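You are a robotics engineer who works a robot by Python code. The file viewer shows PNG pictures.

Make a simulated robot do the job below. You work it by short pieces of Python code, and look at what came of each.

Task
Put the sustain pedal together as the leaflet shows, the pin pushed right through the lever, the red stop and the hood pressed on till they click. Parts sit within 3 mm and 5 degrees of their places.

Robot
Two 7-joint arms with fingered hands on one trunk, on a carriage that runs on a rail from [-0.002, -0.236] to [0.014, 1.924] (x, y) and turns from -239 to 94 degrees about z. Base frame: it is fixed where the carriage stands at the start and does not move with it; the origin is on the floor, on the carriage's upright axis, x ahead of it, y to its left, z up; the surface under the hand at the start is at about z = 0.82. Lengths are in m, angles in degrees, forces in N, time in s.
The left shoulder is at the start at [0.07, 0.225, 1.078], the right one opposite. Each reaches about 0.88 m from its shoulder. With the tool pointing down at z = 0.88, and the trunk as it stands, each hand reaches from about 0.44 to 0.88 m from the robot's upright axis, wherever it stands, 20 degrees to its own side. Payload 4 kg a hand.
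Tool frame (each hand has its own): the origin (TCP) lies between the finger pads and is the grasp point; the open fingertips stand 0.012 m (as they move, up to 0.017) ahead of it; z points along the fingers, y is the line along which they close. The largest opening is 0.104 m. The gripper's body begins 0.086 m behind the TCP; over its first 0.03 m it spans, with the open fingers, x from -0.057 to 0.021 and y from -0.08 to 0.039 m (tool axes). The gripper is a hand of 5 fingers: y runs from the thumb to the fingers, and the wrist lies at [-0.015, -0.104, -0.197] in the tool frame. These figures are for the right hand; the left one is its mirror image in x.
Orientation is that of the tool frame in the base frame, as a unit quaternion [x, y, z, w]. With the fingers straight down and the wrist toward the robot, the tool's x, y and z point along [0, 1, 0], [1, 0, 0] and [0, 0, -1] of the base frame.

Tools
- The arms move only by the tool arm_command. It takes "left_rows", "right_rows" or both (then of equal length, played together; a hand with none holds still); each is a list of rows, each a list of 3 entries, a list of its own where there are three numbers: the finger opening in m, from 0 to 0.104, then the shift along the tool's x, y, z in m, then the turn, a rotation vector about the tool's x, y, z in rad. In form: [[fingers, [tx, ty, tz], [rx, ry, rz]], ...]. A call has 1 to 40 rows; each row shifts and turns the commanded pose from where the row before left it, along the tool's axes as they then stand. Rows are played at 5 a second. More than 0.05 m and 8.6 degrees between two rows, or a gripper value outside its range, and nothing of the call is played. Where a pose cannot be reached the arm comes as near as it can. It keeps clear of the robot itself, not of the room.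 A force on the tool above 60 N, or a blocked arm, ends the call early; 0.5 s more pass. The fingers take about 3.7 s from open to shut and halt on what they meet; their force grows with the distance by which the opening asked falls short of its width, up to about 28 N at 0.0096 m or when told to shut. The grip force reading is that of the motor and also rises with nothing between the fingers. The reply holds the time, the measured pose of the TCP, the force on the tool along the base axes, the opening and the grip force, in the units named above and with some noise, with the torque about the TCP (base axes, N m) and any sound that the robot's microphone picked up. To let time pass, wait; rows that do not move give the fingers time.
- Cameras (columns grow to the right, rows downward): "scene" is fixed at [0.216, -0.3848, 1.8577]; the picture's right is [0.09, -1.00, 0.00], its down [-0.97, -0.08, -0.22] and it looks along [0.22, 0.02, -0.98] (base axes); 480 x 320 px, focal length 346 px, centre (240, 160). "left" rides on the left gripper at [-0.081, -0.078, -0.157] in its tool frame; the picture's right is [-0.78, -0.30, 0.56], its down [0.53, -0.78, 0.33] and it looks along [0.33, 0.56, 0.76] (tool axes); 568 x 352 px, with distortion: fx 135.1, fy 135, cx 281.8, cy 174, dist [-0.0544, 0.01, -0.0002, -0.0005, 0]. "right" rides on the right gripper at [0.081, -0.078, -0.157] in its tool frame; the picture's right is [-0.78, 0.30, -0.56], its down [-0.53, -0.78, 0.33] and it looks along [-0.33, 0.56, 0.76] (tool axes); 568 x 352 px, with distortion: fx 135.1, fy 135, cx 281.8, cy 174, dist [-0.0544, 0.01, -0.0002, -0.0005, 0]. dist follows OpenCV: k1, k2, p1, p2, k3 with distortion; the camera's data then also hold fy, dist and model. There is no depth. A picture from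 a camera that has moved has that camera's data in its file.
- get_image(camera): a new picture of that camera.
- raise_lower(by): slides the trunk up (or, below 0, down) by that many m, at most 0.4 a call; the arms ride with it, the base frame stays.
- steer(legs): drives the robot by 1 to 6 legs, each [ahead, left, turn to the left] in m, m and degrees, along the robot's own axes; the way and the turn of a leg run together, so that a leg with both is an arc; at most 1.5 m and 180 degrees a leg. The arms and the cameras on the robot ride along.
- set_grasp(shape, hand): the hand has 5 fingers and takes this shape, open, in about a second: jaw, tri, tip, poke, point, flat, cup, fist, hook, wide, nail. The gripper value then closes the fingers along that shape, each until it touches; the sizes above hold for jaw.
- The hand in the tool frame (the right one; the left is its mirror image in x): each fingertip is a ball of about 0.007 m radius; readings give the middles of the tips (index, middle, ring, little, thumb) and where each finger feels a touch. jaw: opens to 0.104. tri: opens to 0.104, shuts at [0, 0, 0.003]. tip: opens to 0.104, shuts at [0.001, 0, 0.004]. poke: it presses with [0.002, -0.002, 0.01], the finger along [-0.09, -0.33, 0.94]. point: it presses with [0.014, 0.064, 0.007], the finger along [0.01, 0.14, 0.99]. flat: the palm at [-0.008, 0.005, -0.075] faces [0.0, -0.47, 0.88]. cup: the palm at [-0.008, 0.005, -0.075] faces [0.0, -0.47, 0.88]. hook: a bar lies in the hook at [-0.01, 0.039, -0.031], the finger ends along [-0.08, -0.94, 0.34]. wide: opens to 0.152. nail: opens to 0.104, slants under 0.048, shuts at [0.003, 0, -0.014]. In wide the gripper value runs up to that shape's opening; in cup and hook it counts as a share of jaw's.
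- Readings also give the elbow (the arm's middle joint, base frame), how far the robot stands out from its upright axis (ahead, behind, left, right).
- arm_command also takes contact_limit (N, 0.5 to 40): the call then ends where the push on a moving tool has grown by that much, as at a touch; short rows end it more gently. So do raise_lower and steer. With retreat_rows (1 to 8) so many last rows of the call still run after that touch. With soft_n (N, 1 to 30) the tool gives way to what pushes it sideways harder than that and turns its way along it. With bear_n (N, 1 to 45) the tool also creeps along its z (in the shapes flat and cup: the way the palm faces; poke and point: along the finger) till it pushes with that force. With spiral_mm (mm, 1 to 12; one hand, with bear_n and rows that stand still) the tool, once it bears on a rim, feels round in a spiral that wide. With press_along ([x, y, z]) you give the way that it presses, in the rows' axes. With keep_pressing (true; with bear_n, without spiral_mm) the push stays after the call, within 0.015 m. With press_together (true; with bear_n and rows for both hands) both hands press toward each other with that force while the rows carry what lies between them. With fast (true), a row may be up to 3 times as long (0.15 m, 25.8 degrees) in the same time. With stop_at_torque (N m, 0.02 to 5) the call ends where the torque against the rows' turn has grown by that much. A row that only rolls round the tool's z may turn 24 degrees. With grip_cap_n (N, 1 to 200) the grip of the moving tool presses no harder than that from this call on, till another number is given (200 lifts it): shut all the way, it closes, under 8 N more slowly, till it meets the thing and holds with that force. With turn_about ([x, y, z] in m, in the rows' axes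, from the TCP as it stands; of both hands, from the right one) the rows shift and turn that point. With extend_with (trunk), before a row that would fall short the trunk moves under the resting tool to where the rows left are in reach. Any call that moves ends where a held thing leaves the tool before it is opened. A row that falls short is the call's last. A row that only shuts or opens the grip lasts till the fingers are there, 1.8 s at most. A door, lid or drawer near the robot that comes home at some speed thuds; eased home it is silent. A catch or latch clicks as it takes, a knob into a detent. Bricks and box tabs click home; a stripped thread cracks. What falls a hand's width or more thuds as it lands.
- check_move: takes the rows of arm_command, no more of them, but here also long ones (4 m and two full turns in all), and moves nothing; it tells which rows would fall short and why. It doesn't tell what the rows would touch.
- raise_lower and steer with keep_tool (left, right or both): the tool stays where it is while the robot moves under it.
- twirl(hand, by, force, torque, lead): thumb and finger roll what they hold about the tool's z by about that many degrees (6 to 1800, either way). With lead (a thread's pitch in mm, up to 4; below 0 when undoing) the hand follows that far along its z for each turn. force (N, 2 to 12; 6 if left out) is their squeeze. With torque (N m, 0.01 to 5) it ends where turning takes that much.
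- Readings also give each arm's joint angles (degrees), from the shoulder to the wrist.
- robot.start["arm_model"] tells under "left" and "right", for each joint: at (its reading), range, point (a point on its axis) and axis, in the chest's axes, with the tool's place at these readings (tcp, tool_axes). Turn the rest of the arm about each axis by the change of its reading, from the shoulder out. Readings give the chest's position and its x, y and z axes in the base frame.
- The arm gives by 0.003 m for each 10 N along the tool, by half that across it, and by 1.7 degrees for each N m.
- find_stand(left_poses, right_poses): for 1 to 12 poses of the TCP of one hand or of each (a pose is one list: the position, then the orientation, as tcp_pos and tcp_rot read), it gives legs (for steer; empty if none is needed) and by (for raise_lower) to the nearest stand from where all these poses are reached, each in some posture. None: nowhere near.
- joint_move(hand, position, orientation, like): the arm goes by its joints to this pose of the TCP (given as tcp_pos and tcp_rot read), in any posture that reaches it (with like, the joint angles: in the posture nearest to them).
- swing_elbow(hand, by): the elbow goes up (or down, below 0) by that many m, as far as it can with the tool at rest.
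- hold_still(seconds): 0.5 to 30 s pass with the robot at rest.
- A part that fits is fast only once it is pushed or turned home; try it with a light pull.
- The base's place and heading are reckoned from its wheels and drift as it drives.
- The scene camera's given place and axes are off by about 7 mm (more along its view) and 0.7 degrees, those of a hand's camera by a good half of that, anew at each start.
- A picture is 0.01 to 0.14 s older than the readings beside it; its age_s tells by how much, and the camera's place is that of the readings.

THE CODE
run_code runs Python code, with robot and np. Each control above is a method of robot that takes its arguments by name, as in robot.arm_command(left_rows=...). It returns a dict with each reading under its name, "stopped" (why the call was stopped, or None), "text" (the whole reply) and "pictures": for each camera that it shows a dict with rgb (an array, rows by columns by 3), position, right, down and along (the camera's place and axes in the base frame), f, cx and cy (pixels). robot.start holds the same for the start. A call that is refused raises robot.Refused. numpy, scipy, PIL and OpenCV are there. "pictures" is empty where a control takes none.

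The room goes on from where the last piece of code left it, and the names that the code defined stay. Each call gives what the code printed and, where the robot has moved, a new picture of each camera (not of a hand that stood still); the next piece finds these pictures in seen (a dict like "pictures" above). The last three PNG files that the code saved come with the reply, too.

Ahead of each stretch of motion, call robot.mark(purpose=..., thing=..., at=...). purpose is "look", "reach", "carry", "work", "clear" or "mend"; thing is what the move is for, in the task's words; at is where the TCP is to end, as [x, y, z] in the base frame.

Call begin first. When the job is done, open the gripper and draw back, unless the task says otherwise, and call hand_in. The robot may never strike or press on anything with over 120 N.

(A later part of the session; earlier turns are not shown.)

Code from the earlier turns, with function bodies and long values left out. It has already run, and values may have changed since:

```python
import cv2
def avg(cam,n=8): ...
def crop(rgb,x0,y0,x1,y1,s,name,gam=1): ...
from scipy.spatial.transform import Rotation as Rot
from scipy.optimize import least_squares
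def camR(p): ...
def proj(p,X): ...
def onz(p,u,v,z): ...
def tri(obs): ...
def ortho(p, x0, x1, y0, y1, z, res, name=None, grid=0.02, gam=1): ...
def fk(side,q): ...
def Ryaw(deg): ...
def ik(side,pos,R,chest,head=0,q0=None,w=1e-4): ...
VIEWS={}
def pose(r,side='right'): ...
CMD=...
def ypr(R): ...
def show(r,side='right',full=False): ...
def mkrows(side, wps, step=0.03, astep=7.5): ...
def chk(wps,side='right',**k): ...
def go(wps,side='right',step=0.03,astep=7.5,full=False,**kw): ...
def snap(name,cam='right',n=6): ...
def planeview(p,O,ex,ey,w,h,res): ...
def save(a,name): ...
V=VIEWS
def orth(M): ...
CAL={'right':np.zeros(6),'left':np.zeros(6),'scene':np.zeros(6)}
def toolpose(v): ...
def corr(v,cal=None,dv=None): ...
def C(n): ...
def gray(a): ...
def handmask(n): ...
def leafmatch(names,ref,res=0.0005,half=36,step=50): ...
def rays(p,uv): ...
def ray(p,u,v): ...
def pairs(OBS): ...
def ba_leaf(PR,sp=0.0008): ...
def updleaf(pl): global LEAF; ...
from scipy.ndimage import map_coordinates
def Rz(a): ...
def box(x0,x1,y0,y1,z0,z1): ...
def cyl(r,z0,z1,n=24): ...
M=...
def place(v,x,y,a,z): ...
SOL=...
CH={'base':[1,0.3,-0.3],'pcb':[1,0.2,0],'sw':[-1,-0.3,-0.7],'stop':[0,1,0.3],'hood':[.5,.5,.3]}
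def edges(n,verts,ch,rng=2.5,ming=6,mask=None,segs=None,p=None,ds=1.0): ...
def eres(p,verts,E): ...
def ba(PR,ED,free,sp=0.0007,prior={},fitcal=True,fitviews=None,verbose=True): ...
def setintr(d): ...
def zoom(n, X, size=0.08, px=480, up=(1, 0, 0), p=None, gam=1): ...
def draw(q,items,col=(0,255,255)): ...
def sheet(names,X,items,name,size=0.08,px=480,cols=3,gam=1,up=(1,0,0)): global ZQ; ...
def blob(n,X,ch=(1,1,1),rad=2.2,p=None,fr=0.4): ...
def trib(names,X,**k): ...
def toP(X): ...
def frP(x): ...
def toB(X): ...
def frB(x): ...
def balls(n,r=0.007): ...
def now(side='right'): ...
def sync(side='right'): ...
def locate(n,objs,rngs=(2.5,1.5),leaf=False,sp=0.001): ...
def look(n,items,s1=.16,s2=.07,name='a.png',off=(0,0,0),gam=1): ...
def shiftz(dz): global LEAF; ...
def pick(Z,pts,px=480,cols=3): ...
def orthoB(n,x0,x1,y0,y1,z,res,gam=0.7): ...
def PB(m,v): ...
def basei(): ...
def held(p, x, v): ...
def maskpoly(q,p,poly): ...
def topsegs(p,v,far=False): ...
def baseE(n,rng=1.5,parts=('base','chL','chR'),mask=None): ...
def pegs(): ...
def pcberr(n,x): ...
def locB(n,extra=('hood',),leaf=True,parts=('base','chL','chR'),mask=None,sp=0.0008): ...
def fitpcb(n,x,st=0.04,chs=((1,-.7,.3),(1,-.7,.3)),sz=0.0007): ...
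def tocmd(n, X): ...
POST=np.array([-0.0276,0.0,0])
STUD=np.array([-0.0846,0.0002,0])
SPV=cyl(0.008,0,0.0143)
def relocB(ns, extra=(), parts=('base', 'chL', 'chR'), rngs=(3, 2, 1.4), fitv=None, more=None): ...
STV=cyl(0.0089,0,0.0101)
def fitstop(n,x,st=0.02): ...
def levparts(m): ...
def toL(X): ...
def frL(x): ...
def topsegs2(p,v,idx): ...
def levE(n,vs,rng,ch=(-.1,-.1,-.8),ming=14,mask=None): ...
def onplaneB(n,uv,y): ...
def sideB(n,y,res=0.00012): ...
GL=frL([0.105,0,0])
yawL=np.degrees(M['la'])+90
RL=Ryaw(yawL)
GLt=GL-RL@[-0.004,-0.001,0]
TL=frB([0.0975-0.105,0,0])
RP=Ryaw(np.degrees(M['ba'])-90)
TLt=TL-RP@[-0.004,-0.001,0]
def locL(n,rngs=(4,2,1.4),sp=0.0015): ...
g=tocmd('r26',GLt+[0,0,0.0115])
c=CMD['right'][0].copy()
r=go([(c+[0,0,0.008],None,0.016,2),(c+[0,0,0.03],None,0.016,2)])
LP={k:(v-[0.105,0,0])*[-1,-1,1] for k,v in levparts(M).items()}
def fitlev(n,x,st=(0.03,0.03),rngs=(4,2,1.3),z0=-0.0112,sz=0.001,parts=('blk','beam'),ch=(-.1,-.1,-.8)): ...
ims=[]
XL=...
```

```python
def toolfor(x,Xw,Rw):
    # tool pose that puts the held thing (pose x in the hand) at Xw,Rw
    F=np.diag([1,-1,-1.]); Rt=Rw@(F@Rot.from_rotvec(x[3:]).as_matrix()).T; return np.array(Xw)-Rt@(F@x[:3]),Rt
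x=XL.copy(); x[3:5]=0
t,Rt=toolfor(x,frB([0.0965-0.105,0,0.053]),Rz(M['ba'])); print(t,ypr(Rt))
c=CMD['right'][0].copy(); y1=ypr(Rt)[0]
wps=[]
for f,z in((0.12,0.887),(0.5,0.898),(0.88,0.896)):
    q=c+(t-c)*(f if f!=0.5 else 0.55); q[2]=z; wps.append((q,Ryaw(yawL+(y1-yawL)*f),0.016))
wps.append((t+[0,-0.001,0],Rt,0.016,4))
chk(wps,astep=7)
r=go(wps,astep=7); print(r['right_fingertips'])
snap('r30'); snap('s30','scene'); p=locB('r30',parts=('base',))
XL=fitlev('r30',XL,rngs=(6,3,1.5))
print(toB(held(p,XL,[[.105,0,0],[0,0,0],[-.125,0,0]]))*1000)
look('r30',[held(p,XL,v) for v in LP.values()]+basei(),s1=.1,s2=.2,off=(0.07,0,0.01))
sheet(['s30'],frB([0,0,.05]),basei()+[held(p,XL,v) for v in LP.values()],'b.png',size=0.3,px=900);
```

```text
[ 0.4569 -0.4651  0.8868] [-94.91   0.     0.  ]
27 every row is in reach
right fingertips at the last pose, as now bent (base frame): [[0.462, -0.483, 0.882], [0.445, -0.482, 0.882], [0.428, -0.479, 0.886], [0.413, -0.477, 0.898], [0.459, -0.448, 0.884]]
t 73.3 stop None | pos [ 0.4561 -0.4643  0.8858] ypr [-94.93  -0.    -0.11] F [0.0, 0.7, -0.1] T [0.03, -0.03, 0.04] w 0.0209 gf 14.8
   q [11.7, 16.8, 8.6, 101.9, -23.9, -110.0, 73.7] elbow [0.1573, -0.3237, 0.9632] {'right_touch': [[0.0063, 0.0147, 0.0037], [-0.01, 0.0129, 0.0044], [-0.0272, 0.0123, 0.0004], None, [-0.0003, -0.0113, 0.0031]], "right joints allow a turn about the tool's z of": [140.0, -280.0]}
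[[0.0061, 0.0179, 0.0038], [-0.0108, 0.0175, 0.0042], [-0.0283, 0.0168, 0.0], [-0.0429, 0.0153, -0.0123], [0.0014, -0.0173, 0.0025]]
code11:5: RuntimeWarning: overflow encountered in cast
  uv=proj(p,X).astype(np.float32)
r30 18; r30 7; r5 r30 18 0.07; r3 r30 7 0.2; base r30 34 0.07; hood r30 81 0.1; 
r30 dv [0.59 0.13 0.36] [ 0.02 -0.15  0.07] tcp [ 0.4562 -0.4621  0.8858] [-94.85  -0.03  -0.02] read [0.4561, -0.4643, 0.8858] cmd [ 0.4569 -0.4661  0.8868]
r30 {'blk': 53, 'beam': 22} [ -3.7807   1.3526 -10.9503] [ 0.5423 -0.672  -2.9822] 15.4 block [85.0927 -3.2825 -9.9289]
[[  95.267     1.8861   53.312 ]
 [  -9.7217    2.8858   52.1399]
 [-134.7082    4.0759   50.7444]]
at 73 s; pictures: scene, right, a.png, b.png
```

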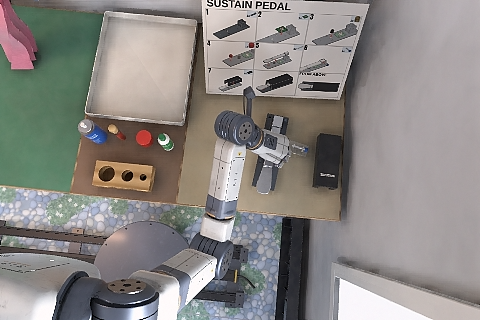

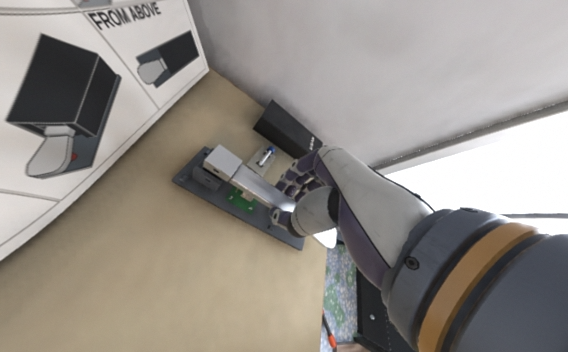

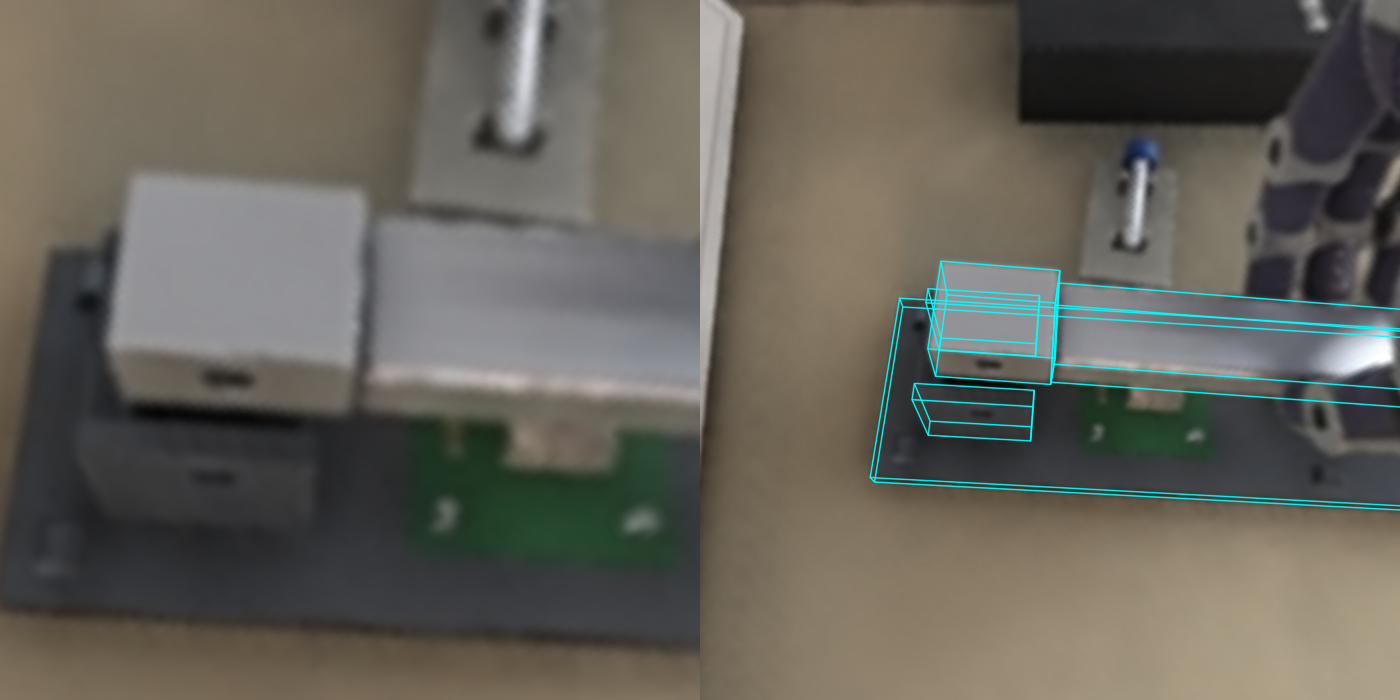

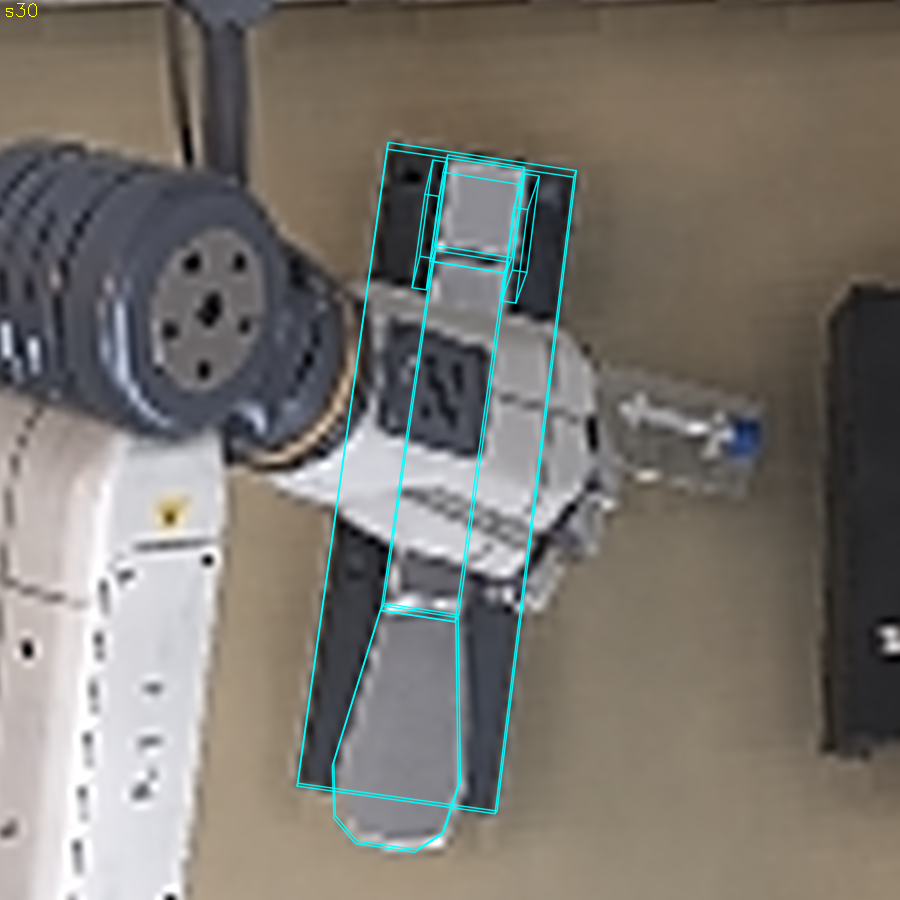

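```python
def fitbase_scene(n,mask=None):
    p=C(n); m=dict(M)
    for rng in(1.5,1):
        E=edges(n,SOL['base'](m),[1,.3,-.3],rng,ming=30,mask=mask)
        def fn(y): return (eres(p,SOL['base'](dict(m,bx=y[0],by=y[1],ba=y[2])),E)+y[3]*100)/0.15
        s=least_squares(fn,[m['bx'],m['by'],m['ba'],0],loss='cauchy',x_scale=.001); m.update(bx=s.x[0],by=s.x[1],ba=s.x[2])
    print(n,len(E),s.x[:2]*1000,np.degrees(s.x[2]),s.x[3]*100,'cheek',PB(m,np.array([.083,0,0]))[:2]*1000)
for n in('s3','s2b','s19','s26','s29','s30'): fitbase_scene(n)
print('hand-cam value then: 461.66 -464.8 -7.16',place(np.array([.083,0,0]),.46166,-.4648,np.radians(-7.16),0)[:2]*1000,'now',frB([.083,0,0])[:2]*1000)
def fitlev2(n,sn,x,off=(0,0),rngs=(2,1.3),ch=(-.1,-.1,-.8)):
    p=C(n); ps=C(sn); z0=-0.0112; o=np.r_[off,0]
    for rng in rngs:
        E=levE(n,{k:held(p,x,LP[k]) for k in('blk','beam')},rng,ch=ch)
        Es={k:edges(sn,held(p,x,LP[k])+o,[-.2,-.2,-.6],1.2,ming=25,segs=[s for s in topsegs2(ps,held(p,x,LP[k]),ix) if set(s)!=dr]) for k,ix,dr in(('blk',[1,3,5,7],{5,7}),('pad',range(8,16),{8,15}))}
        fn=lambda x:np.concatenate([eres(p,held(p,x[:6],LP[k]),e)/(0.2 if k=='blk' else 0.6) for (k,_),e in E.items()]+[(eres(ps,held(p,x[:6],LP[k])+o,e)+x[6]*100)/0.2 for k,e in Es.items()]+[[(x[2]-z0)/.001],x[3:5]/0.03])
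        s=least_squares(fn,np.r_[x,0],loss='soft_l1',x_scale=.001); x=s.x[:6]
    print(n,{k[0]:len(e) for k,e in E.items()},{k:len(e) for k,e in Es.items()},x[:3]*1000,np.degrees(x[3:]),round(s.cost,1))
    print(np.round(toB(held(p,x,[[.105,0,0],[.073,0,0],[-.125,0,0],[.105,.013,0],[.105,-.013,0]]))*1000,1).tolist()); return x
x=fitlev2('r30','s30',XL)
```

```text
s3 111 [ 461.862  -465.2476] -7.141222604811233 0.00921831584791577 cheek [ 544.2181 -475.5658]
s2b 106 [ 461.8935 -465.2403] -7.149227427118655 0.0065840052383913175 cheek [ 544.2482 -475.57  ]
s19 103 [ 461.8666 -465.2093] -7.2567753755258675 0.008509051105954155 cheek [ 544.2018 -475.6936]
s26 82 [ 461.586  -464.3809] -7.553153724025141 0.03447094987783423 cheek [ 543.8659 -475.2909]
s29 75 [ 461.8734 -464.5336] -7.484525216876502 -0.017289569337046933 cheek [ 544.1662 -475.345 ]
s30 75 [ 461.6815 -464.6402] -7.47091164014261 -0.0075977501792423175 cheek [ 543.9769 -475.4321]
hand-cam value then: 461.66 -464.8 -7.16 [ 544.0128 -475.1452] now [ 544.173  -475.0443]
r30 {'blk': 52, 'beam': 23} {'blk': 19, 'pad': 36} [ -3.307   -0.7233 -14.2465] [-1.2706 -1.0299 -2.9349] 40.6
[[95.8, -0.1, 50.8], [63.8, 0.2, 50.2], [-134.1, 1.9, 46.6], [95.9, 12.9, 50.5], [95.7, -13.1, 51.0]]
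at 73 s; pictures: none, as the robot has not moved
```

```python
CAL['scene'][:2]-=[0.0002,-0.00045]
M.update(bx=0.46155,by=-0.46415,ba=np.radians(-7.49))
for n in('s29','s30'): fitbase_scene(n)
def hullmask(n,vs,grow=2):
    m=handmask(n); p=C(n); mm=np.zeros_like(m)
    for v in vs: cv2.fillConvexPoly(mm,cv2.convexHull(np.round(proj(p,v)).astype(np.int32)),1)
    return m*(1-cv2.dilate(mm,np.ones((2*grow+1,2*grow+1),np.uint8)))
mk=hullmask('r30',[held(C('r30'),XL,v) for v in LP.values()])
for ex in(('hood',),('hood','pcbB'),('pcbB',)):
    p=locB('r30',parts=('base','chL'),mask=mk,extra=ex)
    x=fitlev2('r30','s30',XL)
ims=[draw(zoom('r30',frB([.07,0,.04]),.11,750,up=p['Rt'][:,1],gam=.6),[held(p,x,v) for v in LP.values()]+basei()+[SOL['pcbB'](M),SOL['swB'](M)]+pegs()),draw(zoom('r30',frB([-.09,0,.04]),.14,750,up=p['Rt'][:,1],gam=1),[held(p,x,v) for v in LP.values()]+basei())]
save(np.concatenate(ims,1),'a.png')
```

```text
s29 75 [ 461.6752 -464.086 ] -7.484629479501137 -0.01770548216327961 cheek [ 543.968  -474.8976]
s30 76 [ 461.5268 -464.1946] -7.470844305052835 -0.008564964919328859 cheek [ 543.8222 -474.9864]
r30 18; r30 7; r5 r30 18 0.06; r3 r30 7 0.16; base r30 33 0.06; chL r30 6 0.18; hood r30 81 0.11; 
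r30 dv [ 0.1  -0.08  0.67] [ 0.14 -0.22  0.19] tcp [ 0.4557 -0.4623  0.8861] [-94.73   0.09   0.03] read [0.4561, -0.4643, 0.8858] cmd [ 0.4569 -0.4661  0.8868]
r30 {'blk': 52, 'beam': 23} {'blk': 19, 'pad': 37} [ -3.5573   0.2352 -12.6527] [-0.4673 -0.7317 -3.0096] 37.9
[[95.4, 0.7, 52.2], [63.4, 0.9, 51.7], [-134.6, 1.7, 49.1], [95.5, 13.7, 52.1], [95.4, -12.3, 52.2]]
r30 18; r30 7; r5 r30 18 0.06; r3 r30 7 0.16; base r30 33 0.06; chL r30 4 0.19; hood r30 81 0.11; pcbB r30 30 0.08; 
r30 dv [0.16 0.03 0.46] [ 0.07 -0.23  0.17] tcp [ 0.4558 -0.4622  0.8859] [-94.75   0.02   0.05] read [0.4561, -0.4643, 0.8858] cmd [ 0.4569 -0.4661  0.8868]
r30 {'blk': 52, 'beam': 23} {'blk': 19, 'pad': 37} [ -3.5181   0.0755 -12.9016] [-0.5958 -0.7736 -2.9941] 38.0
[[95.5, 0.6, 51.8], [63.5, 0.8, 51.4], [-134.5, 1.7, 48.4], [95.6, 13.6, 51.7], [95.5, -12.3, 52.0]]
r30 18; r30 7; r5 r30 18 0.06; r3 r30 7 0.18; base r30 33 0.06; chL r30 4 0.21; pcbB r30 30 0.09; 
r30 dv [0.3  0.23 1.08] [ 0.02 -0.04  0.11] tcp [ 0.4559 -0.462   0.8865] [-94.81  -0.04  -0.13] read [0.4561, -0.4643, 0.8858] cmd [ 0.4569 -0.4661  0.8868]
r30 {'blk': 52, 'beam': 23} {'blk': 19, 'pad': 37} [ -3.4437  -0.1738 -13.3992] [-0.7534 -0.9491 -2.9422] 41.9
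[[95.7, 0.6, 52.0], [63.7, 0.7, 51.5], [-134.3, 1.6, 48.6], [95.7, 13.6, 51.8], [95.6, -12.4, 52.1]]
at 73 s; pictures: a.png
```

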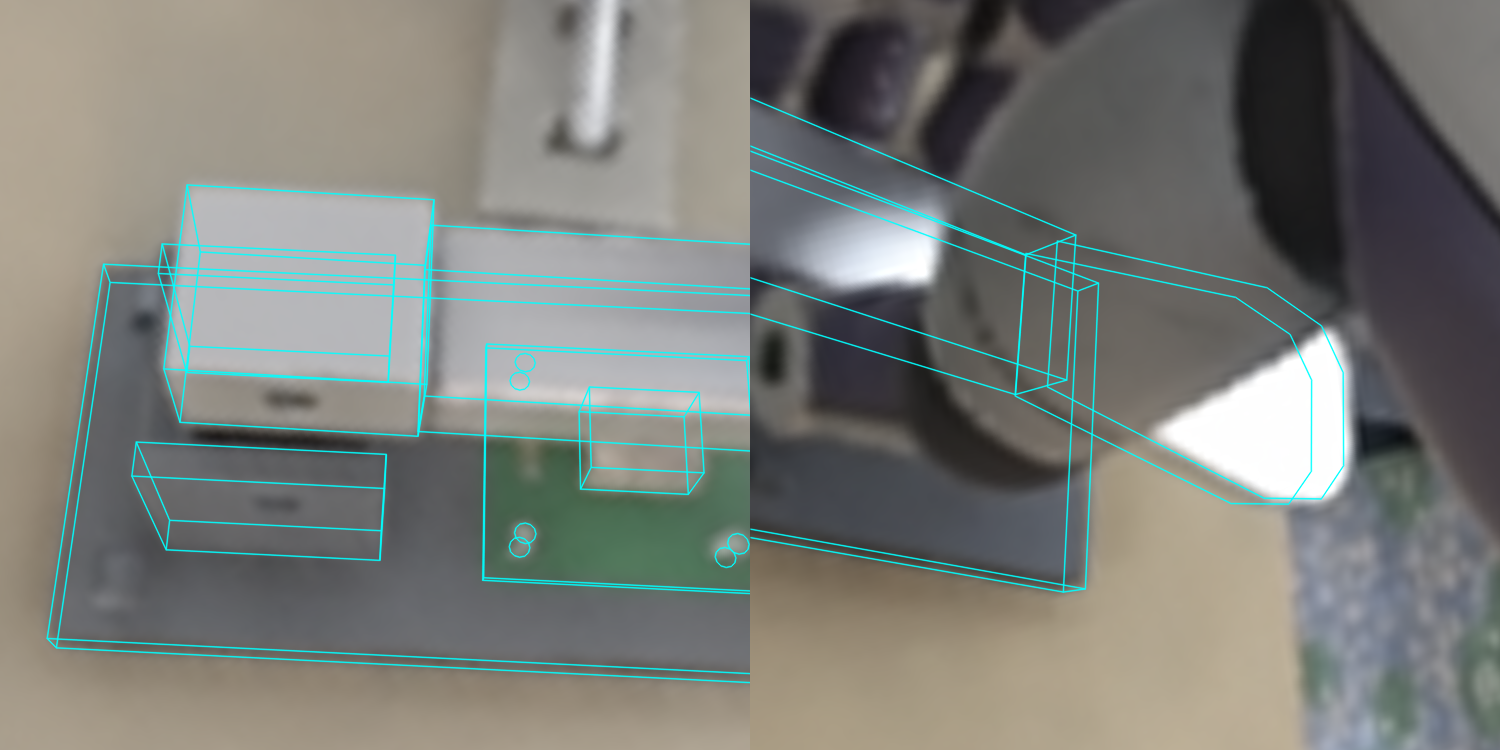

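```python
p=locB('r30',parts=('base','chL'),mask=mk,extra=('hood','pcbB')); XL=fitlev2('r30','s30',XL)
def cmdfor(n,x,Xw,Rw):
    t,Rt=toolfor(x,Xw,Rw); p=C(n); c,R,_=VIEWS[n]['cmd']
    return c+t-p['tcp'],Rt@p['Rt'].T@R
x=XL.copy(); x[3]*=0.5
t,Rt=cmdfor('r30',x,frB([0.0968-0.105,-0.0001,0.045]),Rz(M['ba'])); print(t-CMD['right'][0],ypr(Rt))
r=go([(t,Rt,0.016,3)],contact_limit=2.5); print(r['right_fingertips'])
def levlook(n,sn):
    global XL
    snap(n); snap(sn,'scene'); mk=hullmask(n,[held(C(n),XL,v) for v in LP.values()])
    p=locB(n,parts=('base','chL'),mask=mk,extra=('hood','pcbB')); fitbase_scene(sn)
    XL=fitlev2(n,sn,XL,rngs=(3,2,1.3))
    look(n,[held(p,XL,v) for v in LP.values()]+basei(),s1=.09,s2=.09,off=(0.08,0,0.005),gam=.65)
levlook('r31','s31')
```

```text
r30 18; r30 7; r5 r30 18 0.06; r3 r30 7 0.16; base r30 33 0.06; chL r30 4 0.19; hood r30 81 0.11; pcbB r30 30 0.08; 
r30 dv [0.16 0.03 0.46] [ 0.07 -0.23  0.17] tcp [ 0.4558 -0.4622  0.8859] [-94.75   0.02   0.05] read [0.4561, -0.4643, 0.8858] cmd [ 0.4569 -0.4661  0.8868]
r30 {'blk': 52, 'beam': 23} {'blk': 19, 'pad': 37} [ -3.5182   0.0759 -12.9011] [-0.5954 -0.7736 -2.9941] 38.0
[[95.5, 0.7, 51.8], [63.5, 0.8, 51.4], [-134.5, 1.7, 48.4], [95.6, 13.6, 51.7], [95.5, -12.3, 52.0]]
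[ 0.0013 -0.0014 -0.0053] [-94.66   0.29  -0.82]
t 74.4 stop None | pos [ 0.4597 -0.4663  0.8785] ypr [-94.47   0.19  -1.04] F [0.3, 0.1, -1.1] T [0.01, -0.01, 0.0] w 0.021 gf 14.4
   q [12.1, 16.9, 8.5, 100.2, -23.7, -109.3, 73.3] elbow [0.1578, -0.3291, 0.9633] {'right_touch': [[0.0058, 0.014, 0.004], [-0.0096, 0.0129, 0.0038], [-0.0273, 0.0126, 0.0005], None, [-0.0001, -0.0124, 0.0031]], "right joints allow a turn about the tool's z of": [140.0, -270.0]}
[[0.0061, 0.0179, 0.0038], [-0.0108, 0.0175, 0.0042], [-0.0283, 0.0168, 0.0], [-0.0429, 0.0153, -0.0123], [0.0014, -0.0173, 0.0025]]
r31 17; r31 6; r5 r31 17 0.08; r3 r31 6 0.11; base r31 34 0.07; chL r31 2 0.33; hood r31 81 0.13; pcbB r31 28 0.12; 
r31 dv [ 0.88 -0.49  0.2 ] [ 0.01 -0.43  0.22] tcp [ 0.4582 -0.4647  0.8799] [-94.26   0.1   -0.78] read [0.4597, -0.4663, 0.8785] cmd [ 0.4582 -0.4676  0.8815]
s31 72 [ 461.7535 -464.1593] -7.480678114699989 -0.0439304996853266 cheek [ 544.047  -474.9652]
r31 {'blk': 53, 'beam': 24} {'blk': 17, 'pad': 34} [ -3.7454   0.8324 -11.2584] [-0.0369 -0.4368 -2.9827] 41.8
[[97.8, 0.1, 45.3], [65.8, -0.0, 45.5], [-132.2, -0.9, 46.7], [97.7, 13.1, 45.3], [97.8, -12.9, 45.3]]
at 74 s; pictures: scene, right, a.png
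```

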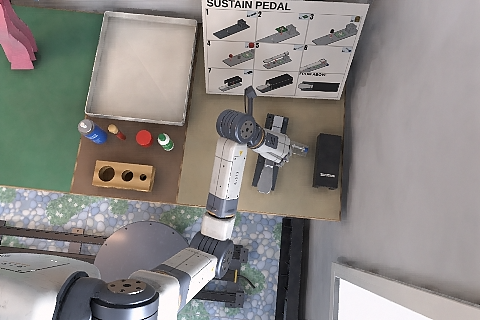

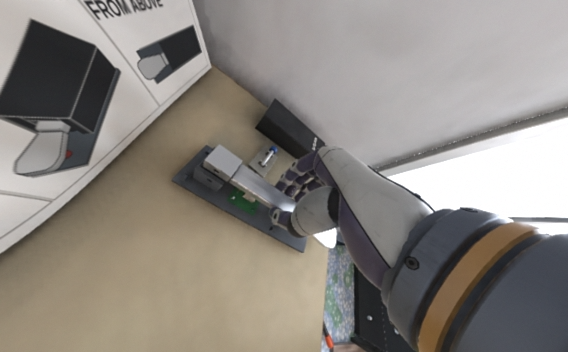

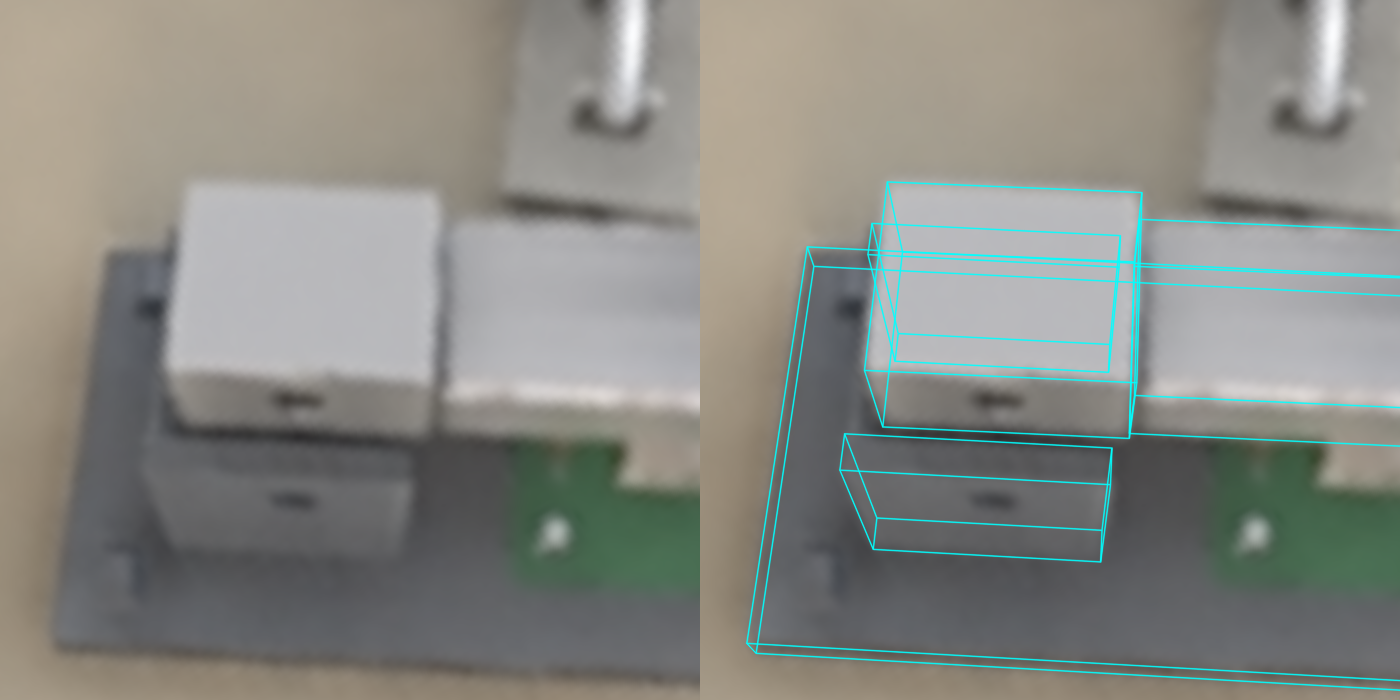

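```python
c=CMD['right'][0].copy(); bx=Rz(M['ba'])[:,0]; by=Rz(M['ba'])[:,1]
r=go([(c-0.0008*bx+[0,0,-0.009],None,0.016,6)],contact_limit=2.5); print(r['right_fingertips'])
levlook('r32','s32')
```

```text
t 76.1 stop None | pos [ 0.4581 -0.4664  0.8709] ypr [-94.47   0.19  -1.04] F [-0.2, -0.5, -1.7] T [0.01, -0.04, 0.01] w 0.021 gf 14.2
   q [11.6, 16.5, 8.5, 99.2, -23.8, -107.9, 74.1] elbow [0.1544, -0.3223, 0.9613] {'right_touch': [[0.006, 0.0137, 0.0041], [-0.0108, 0.0141, 0.0035], [-0.0264, 0.0132, 0.0044], None, [0.0002, -0.0115, 0.0034]], "right joints allow a turn about the tool's z of": [140.0, -270.0]}
[[0.0063, 0.0186, 0.0043], [-0.0109, 0.0182, 0.0038], [-0.0269, 0.0155, -0.0003], [-0.0429, 0.0153, -0.0123], [-0.0006, -0.0172, 0.0029]]
r32 13; r32 6; r5 r32 13 0.07; r3 r32 6 0.18; base r32 36 0.08; chL r32 2 0.29; hood r32 84 0.12; pcbB r32 26 0.1; 
r32 dv [-1.05  0.22 -0.39] [ 0.07 -0.28  0.17] tcp [ 0.458  -0.4648  0.8705] [-94.34   0.11  -0.81] read [0.4581, -0.4664, 0.8709] cmd [ 0.4574 -0.4674  0.8725]
s32 74 [ 461.9397 -464.2264] -7.479149974651796 -0.06496826512072687 cheek [ 544.2335 -475.0302]
r32 {'blk': 56, 'beam': 23} {'blk': 19, 'pad': 36} [ -2.5096   0.4462 -12.843 ] [ 1.4866 -6.6586 -1.891 ] 38.2
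[[98.3, 1.3, 45.7], [66.5, 0.7, 42.4], [-130.4, -3.3, 22.4], [98.0, 14.3, 46.1], [98.6, -11.7, 45.3]]
at 76 s; pictures: scene, right, a.png
```

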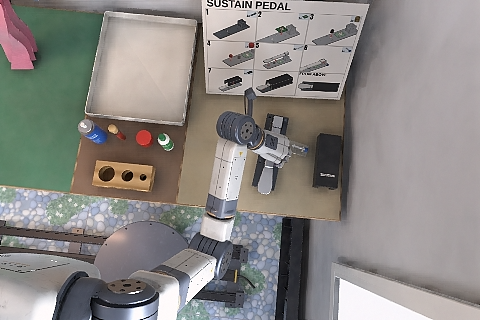

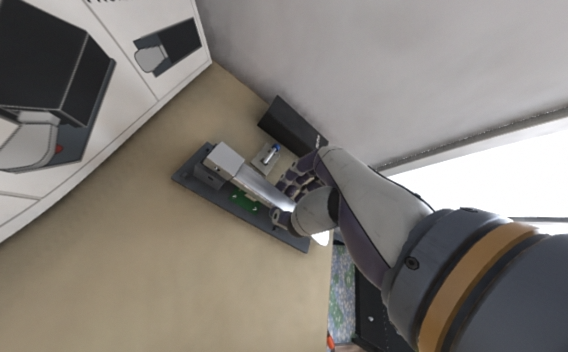

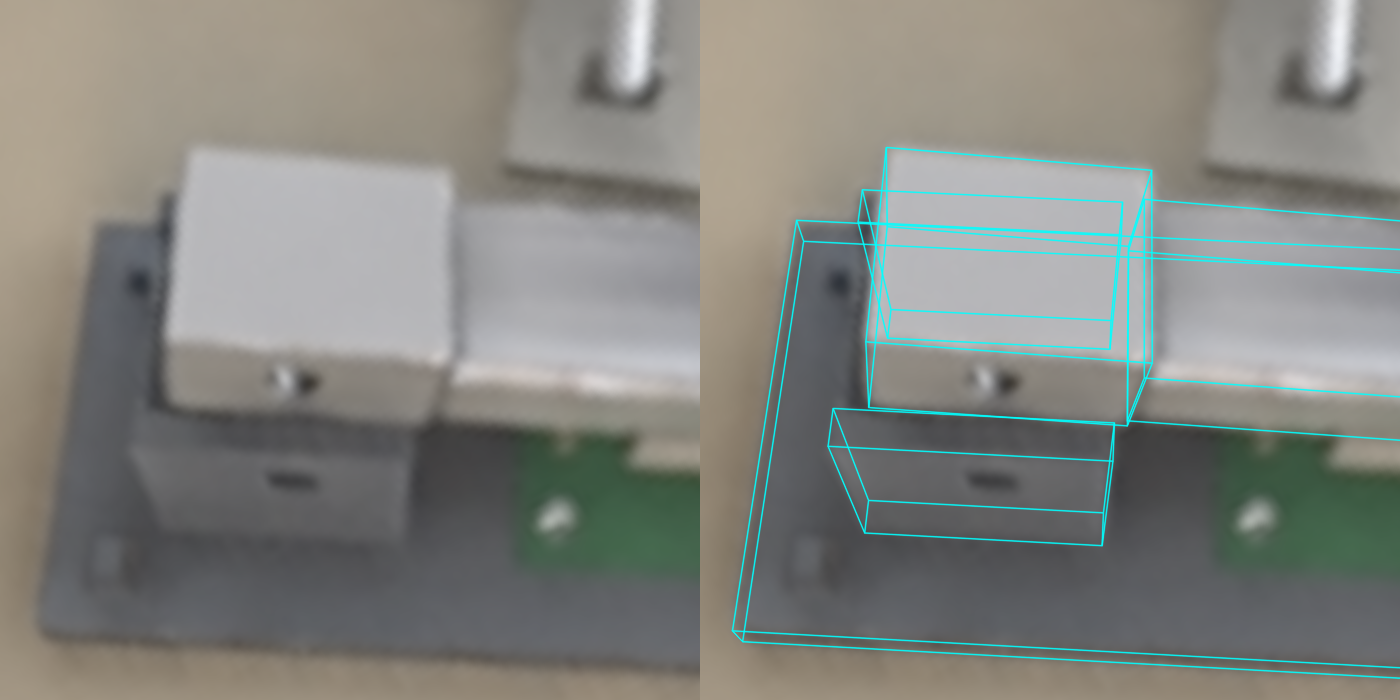

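```python
def levtarget(n,x,y,z,pitch,xe=0.097):
    # the lever's underside at the cheeks' front goes to y,z; pitch>0: pivot end up
    Rw=Rz(M['ba'])@Rot.from_euler('y',-pitch,degrees=True).as_matrix()
    Xw=frB([xe-0.029,y,z])-Rw@[0.076,0,0]
    return cmdfor(n,x,Xw,Rw)
x=XL.copy(); x[3]=np.radians(0.7)
t,Rt=levtarget('r32',x,-0.0003,0.0430,3.5); print(t-CMD['right'][0],ypr(Rt))
r=go([(t,Rt,0.016,4)],contact_limit=2.5); print(r['right_fingertips'])
levlook('r33','s33')
```

```text
[-0.0011  0.0008  0.0032] [-95.92  -0.53  -3.18]
t 77.4 stop None | pos [ 0.4574 -0.4648  0.8759] ypr [-95.6   -0.63  -3.53] F [-0.3, 0.5, -1.2] T [-0.02, 0.03, -0.02] w 0.0218 gf 16.4
   q [13.2, 16.7, 7.5, 97.7, -25.3, -110.7, 73.5] elbow [0.1629, -0.3231, 0.9677] {'right_touch': [[0.0064, 0.0142, 0.004], [-0.0116, 0.0139, 0.0039], [-0.0281, 0.0137, 0.0058], None, [0.0001, -0.0127, 0.0026]], "right joints allow a turn about the tool's z of": [140.0, -270.0]}
[[0.0061, 0.0185, 0.0044], [-0.0109, 0.0182, 0.0038], [-0.0279, 0.0155, 0.0004], [-0.0429, 0.0153, -0.0123], [0.0, -0.0167, 0.0024]]
r33 10; r33 3; r5 r33 10 0.09; r3 r33 3 0.05; base r33 37 0.09; chL r33 5 0.26; hood r33 84 0.13; pcbB r33 30 0.1; 
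r33 dv [-0.75  1.1  -0.28] [-0.01 -0.37  0.07] tcp [ 0.4563 -0.464   0.8744] [-95.53  -0.63  -3.32] read [0.4574, -0.4648, 0.8759] cmd [ 0.4563 -0.4667  0.8757]
s33 83 [ 462.0219 -464.229 ] -7.466604539268236 -0.047485072526287087 cheek [ 544.3181 -475.0147]
r33 {'blk': 56, 'beam': 22} {'blk': 19, 'pad': 36} [ -2.5793   0.4092 -12.8925] [ 1.0594 -7.6834 -1.8117] 32.1
[[96.1, -0.1, 46.9], [64.2, -0.2, 44.5], [-133.2, -0.6, 29.4], [96.1, 12.9, 47.0], [96.2, -13.1, 46.8]]
at 77 s; pictures: scene, right, a.png
```

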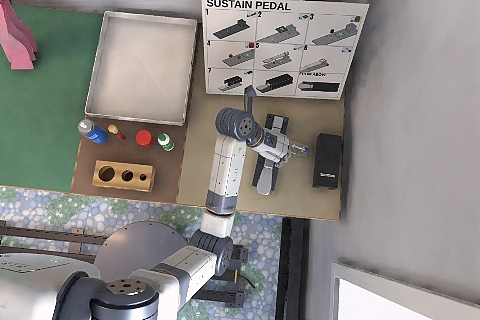

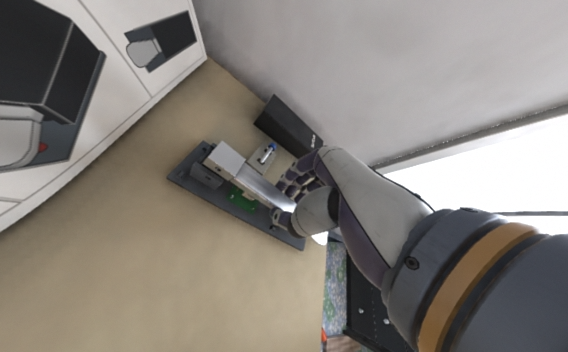

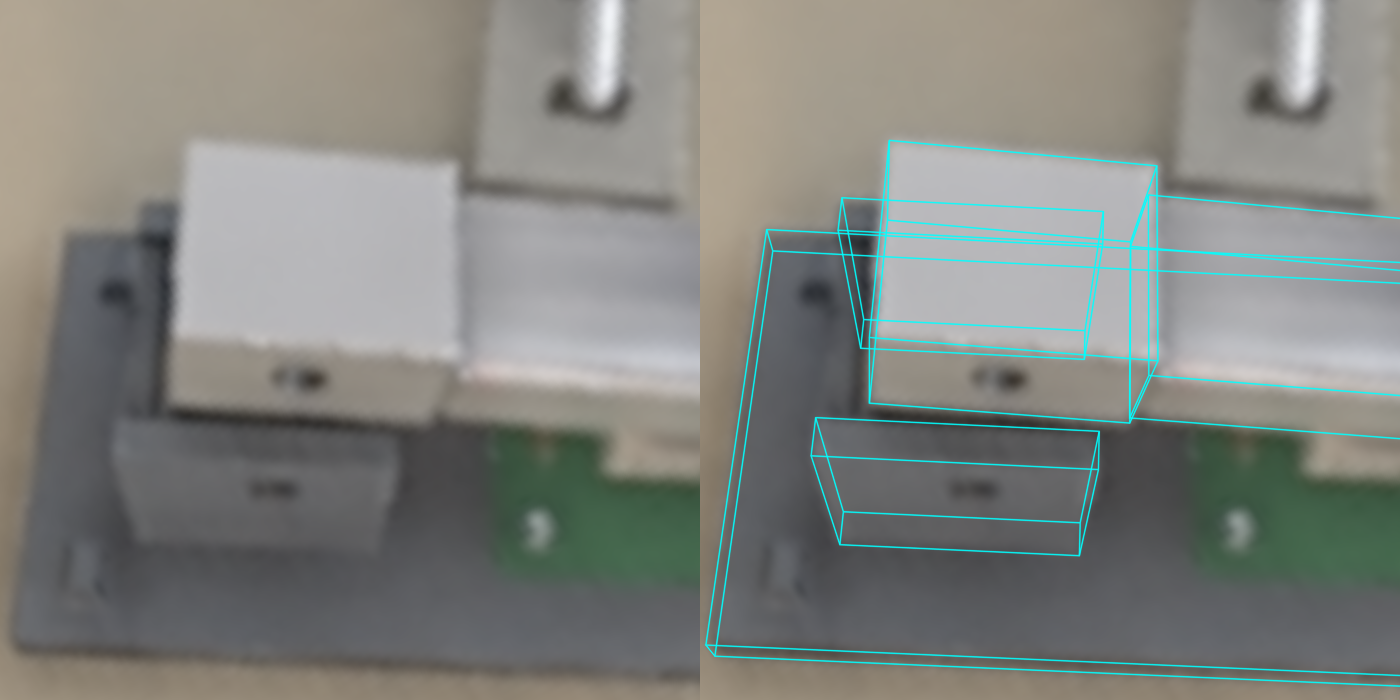

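```python
ys=np.arange(0.000,0.0215,0.001); print('     ',np.round(ys*1000).astype(int))
for n in('r9','r31','r32','r33'):
    for x0 in(.071,.092):
        X,Y=np.meshgrid(np.linspace(x0-.002,x0+.002,9),ys); uv=proj(C(n),(frB if n!='r9' else lambda v:place(v,.46166,-.4648,np.radians(-7.16),M['zt']))(np.stack([X,Y,X*0+.043],-1)))
        print(n,x0,np.round(map_coordinates(gray(V[n]['rgb']),[uv[...,1],uv[...,0]],order=3).mean(1)).astype(int))
sheet(['s31','s32','s33'],frB([.085,0,.05]),basei(),'b.png',size=0.08,px=480,gam=.7);
```

```text
[ 0  1  2  3  4  5  6  7  8  9 10 11 12 13 14 15 16 17 18 19 20 21]
r9 0.071 [54 54 53 52 51 50 49 48 47 46 45 43 42 51 66 71 71 71 67 62 59 57]
r9 0.092 [22 24 25 27 27 27 27 26 25 24 23 20 20 37 63 71 70 70 68 62 60 59]
r31 0.071 [156 157 159 151 119  93  90  90  88  87  86  73  46  31  41  51  52  52  58  69  70  68]
r31 0.092 [157 158 160 157 129  92  81  81  81  79  78  68  40  26  42  53  54  53  58  66  67  66]
r32 0.071 [155 155 156 157 142 114  95  93  94  92  90  89  87  75  55  46  46  46  52  60  63  63]
r32 0.092 [154 155 156 155 134 107 100  99  97  95  94  94  88  61  37  41  44  45  52  60  62  61]
r33 0.071 [155 157 151 127 106 102 102 101 100  99 100  93  65  36  40  49  50  51  56  64  65  64]
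r33 0.092 [157 153 135 113 106 106 105 103 102 103 103  84  39  22  42  51  52  53  58  64  65  65]
at 77 s; pictures: b.png
```

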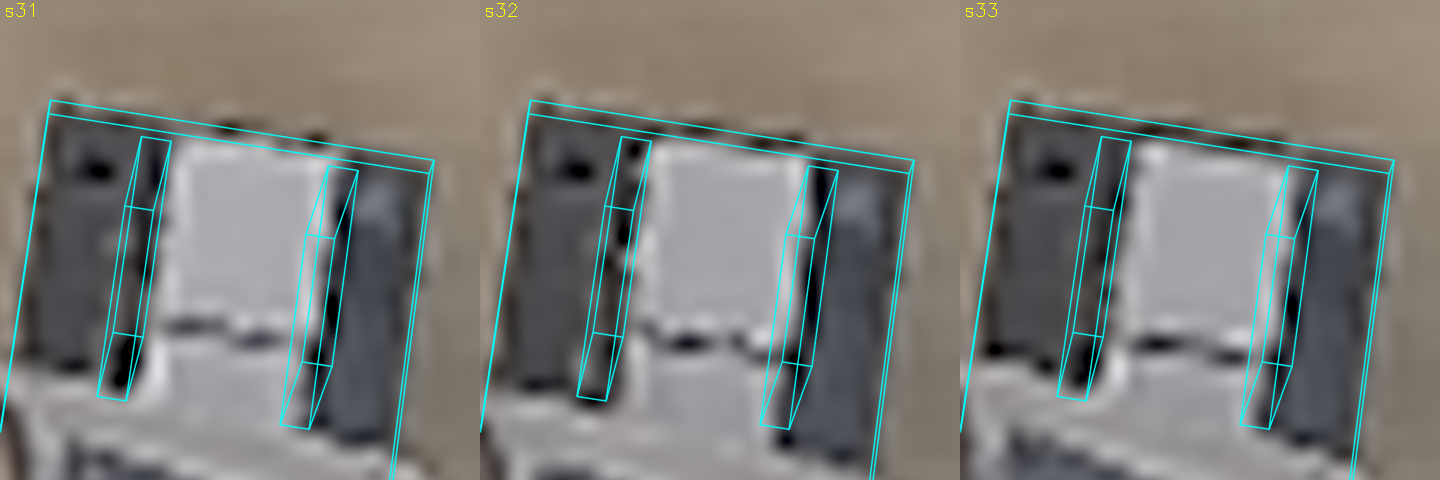

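```python
c=CMD['right'][0].copy()
r=go([(c+0.0003*bx+[0,0,-0.005],None,0.016,4)],contact_limit=2); print(r['right_fingertips'])
levlook('r34','s34')
```

```text
t 78.4 stop None | pos [ 0.4558 -0.466   0.87  ] ypr [-95.6   -0.63  -3.53] F [-1.1, -0.8, -1.0] T [0.01, 0.02, -0.02] w 0.0217 gf 16.4
   q [13.1, 16.5, 7.5, 97.2, -25.3, -110.1, 73.8] elbow [0.163, -0.322, 0.9624] {'right_touch': [[0.0071, 0.0135, 0.0041], [-0.0112, 0.0142, 0.0048], [-0.0287, 0.0139, 0.0056], None, [-0.0003, -0.0121, 0.0028]], "right joints allow a turn about the tool's z of": [130.0, -270.0]}
[[0.0071, 0.0173, 0.004], [-0.0109, 0.0182, 0.0038], [-0.0279, 0.0155, 0.0004], [-0.0429, 0.0153, -0.0123], [0.0, -0.0167, 0.0024]]
r34 9; r34 3; r5 r34 9 0.08; r3 r34 3 0.1; base r34 38 0.06; chL r34 3 0.26; hood r34 85 0.12; pcbB r34 27 0.08; 
r34 dv [ 0.71  0.74 -0.48] [-0.02 -0.3   0.21] tcp [ 0.4565 -0.4643  0.87  ] [-95.55  -0.62  -3.34] read [0.4558, -0.466, 0.87] cmd [ 0.4566 -0.4667  0.8707]
s34 84 [ 461.7651 -464.1397] -7.446247218303917 -0.042961741946908306 cheek [ 544.0651 -474.8962]
r34 {'blk': 56, 'beam': 22} {'blk': 19, 'pad': 36} [ -2.4765   0.6243 -12.5373] [ 2.6037 -8.0712 -1.245 ] 34.3
[[96.4, 0.6, 43.6], [64.5, 0.3, 41.0], [-132.8, -1.7, 24.7], [96.3, 13.6, 44.1], [96.6, -12.4, 43.2]]
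at 78 s; pictures: scene, right, a.png
```

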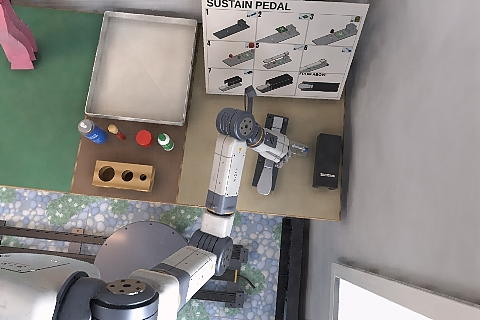

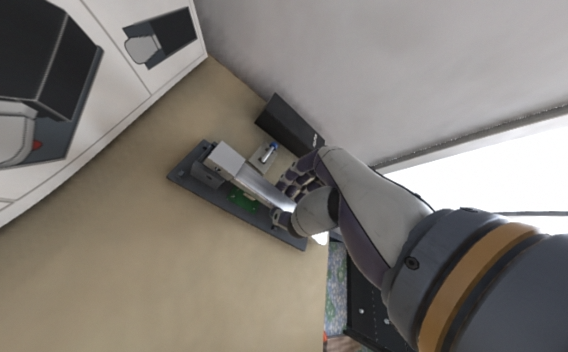

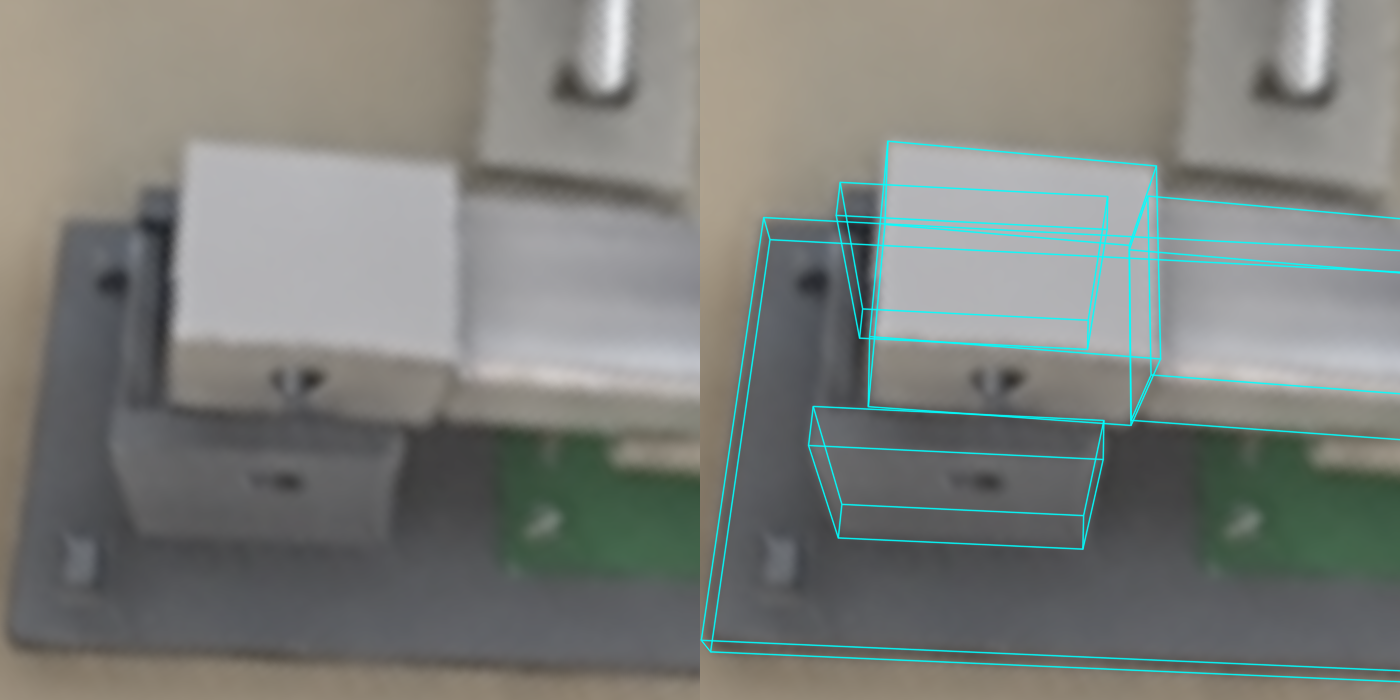

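```python
def rotabout(c,R,P,Q): return P+Q@(c-P),Q@R
c,R,_=CMD['right']; off=c-C('r34')['tcp']
Q=Rot.from_rotvec(by*np.radians(3.0)).as_matrix()
t,Rt=rotabout(c,R,frB([.068,0,.041])+off,Q); t=t+[0,0,-0.007]-0.0002*by; print(t-c,ypr(Rt))
r=go([(t,Rt,0.016,6)],contact_limit=2); print(r['right_fingertips'])
levlook('r35','s35')
```

```text
[ 0.0004 -0.0003 -0.0032] [-95.9   -0.45  -6.18]
t 80.0 stop None | pos [ 0.458  -0.4653  0.867 ] ypr [-95.58  -0.77  -6.39] F [-0.3, 0.0, -1.8] T [-0.03, -0.01, -0.03] w 0.0218 gf 16.7
   q [14.5, 16.7, 6.8, 94.6, -25.6, -111.3, 72.8] elbow [0.1696, -0.3227, 0.9707] {'right_touch': [[0.0056, 0.014, 0.004], [-0.0105, 0.0136, 0.0034], [-0.0282, 0.0124, 0.006], None, [0.0005, -0.0119, 0.0026]], "right joints allow a turn about the tool's z of": [130.0, -270.0]}
[[0.006, 0.0183, 0.0037], [-0.0109, 0.0182, 0.0038], [-0.0279, 0.0155, 0.0004], [-0.0429, 0.0153, -0.0123], [0.0, -0.0167, 0.0024]]
r35 3; r35 1; r5 r35 3 0.11; r3 r35 1 0.12; base r35 38 0.11; chL r35 4 0.36; hood r35 81 0.11; pcbB r35 27 0.09; 
r35 dv [-0.11 -0.43 -0.12] [ 0.   -0.14  0.11] tcp [ 0.4572 -0.4639  0.8664] [-95.54  -0.68  -6.11] read [0.458, -0.4653, 0.867] cmd [ 0.457  -0.467   0.8675]
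s35 83 [ 461.5755 -464.1645] -7.470341797445858 -0.05034123327335516 cheek [ 543.871  -474.9556]
r35 {'blk': 56, 'beam': 23} {'blk': 17, 'pad': 36} [ -2.1986   0.3101 -13.032 ] [ 1.2283 -8.1372 -1.9942] 29.8
[[97.0, -0.5, 34.7], [65.0, -0.4, 33.5], [-132.8, -0.1, 26.5], [97.0, 12.5, 34.8], [97.0, -13.5, 34.6]]
at 80 s; pictures: scene, right, a.png
```

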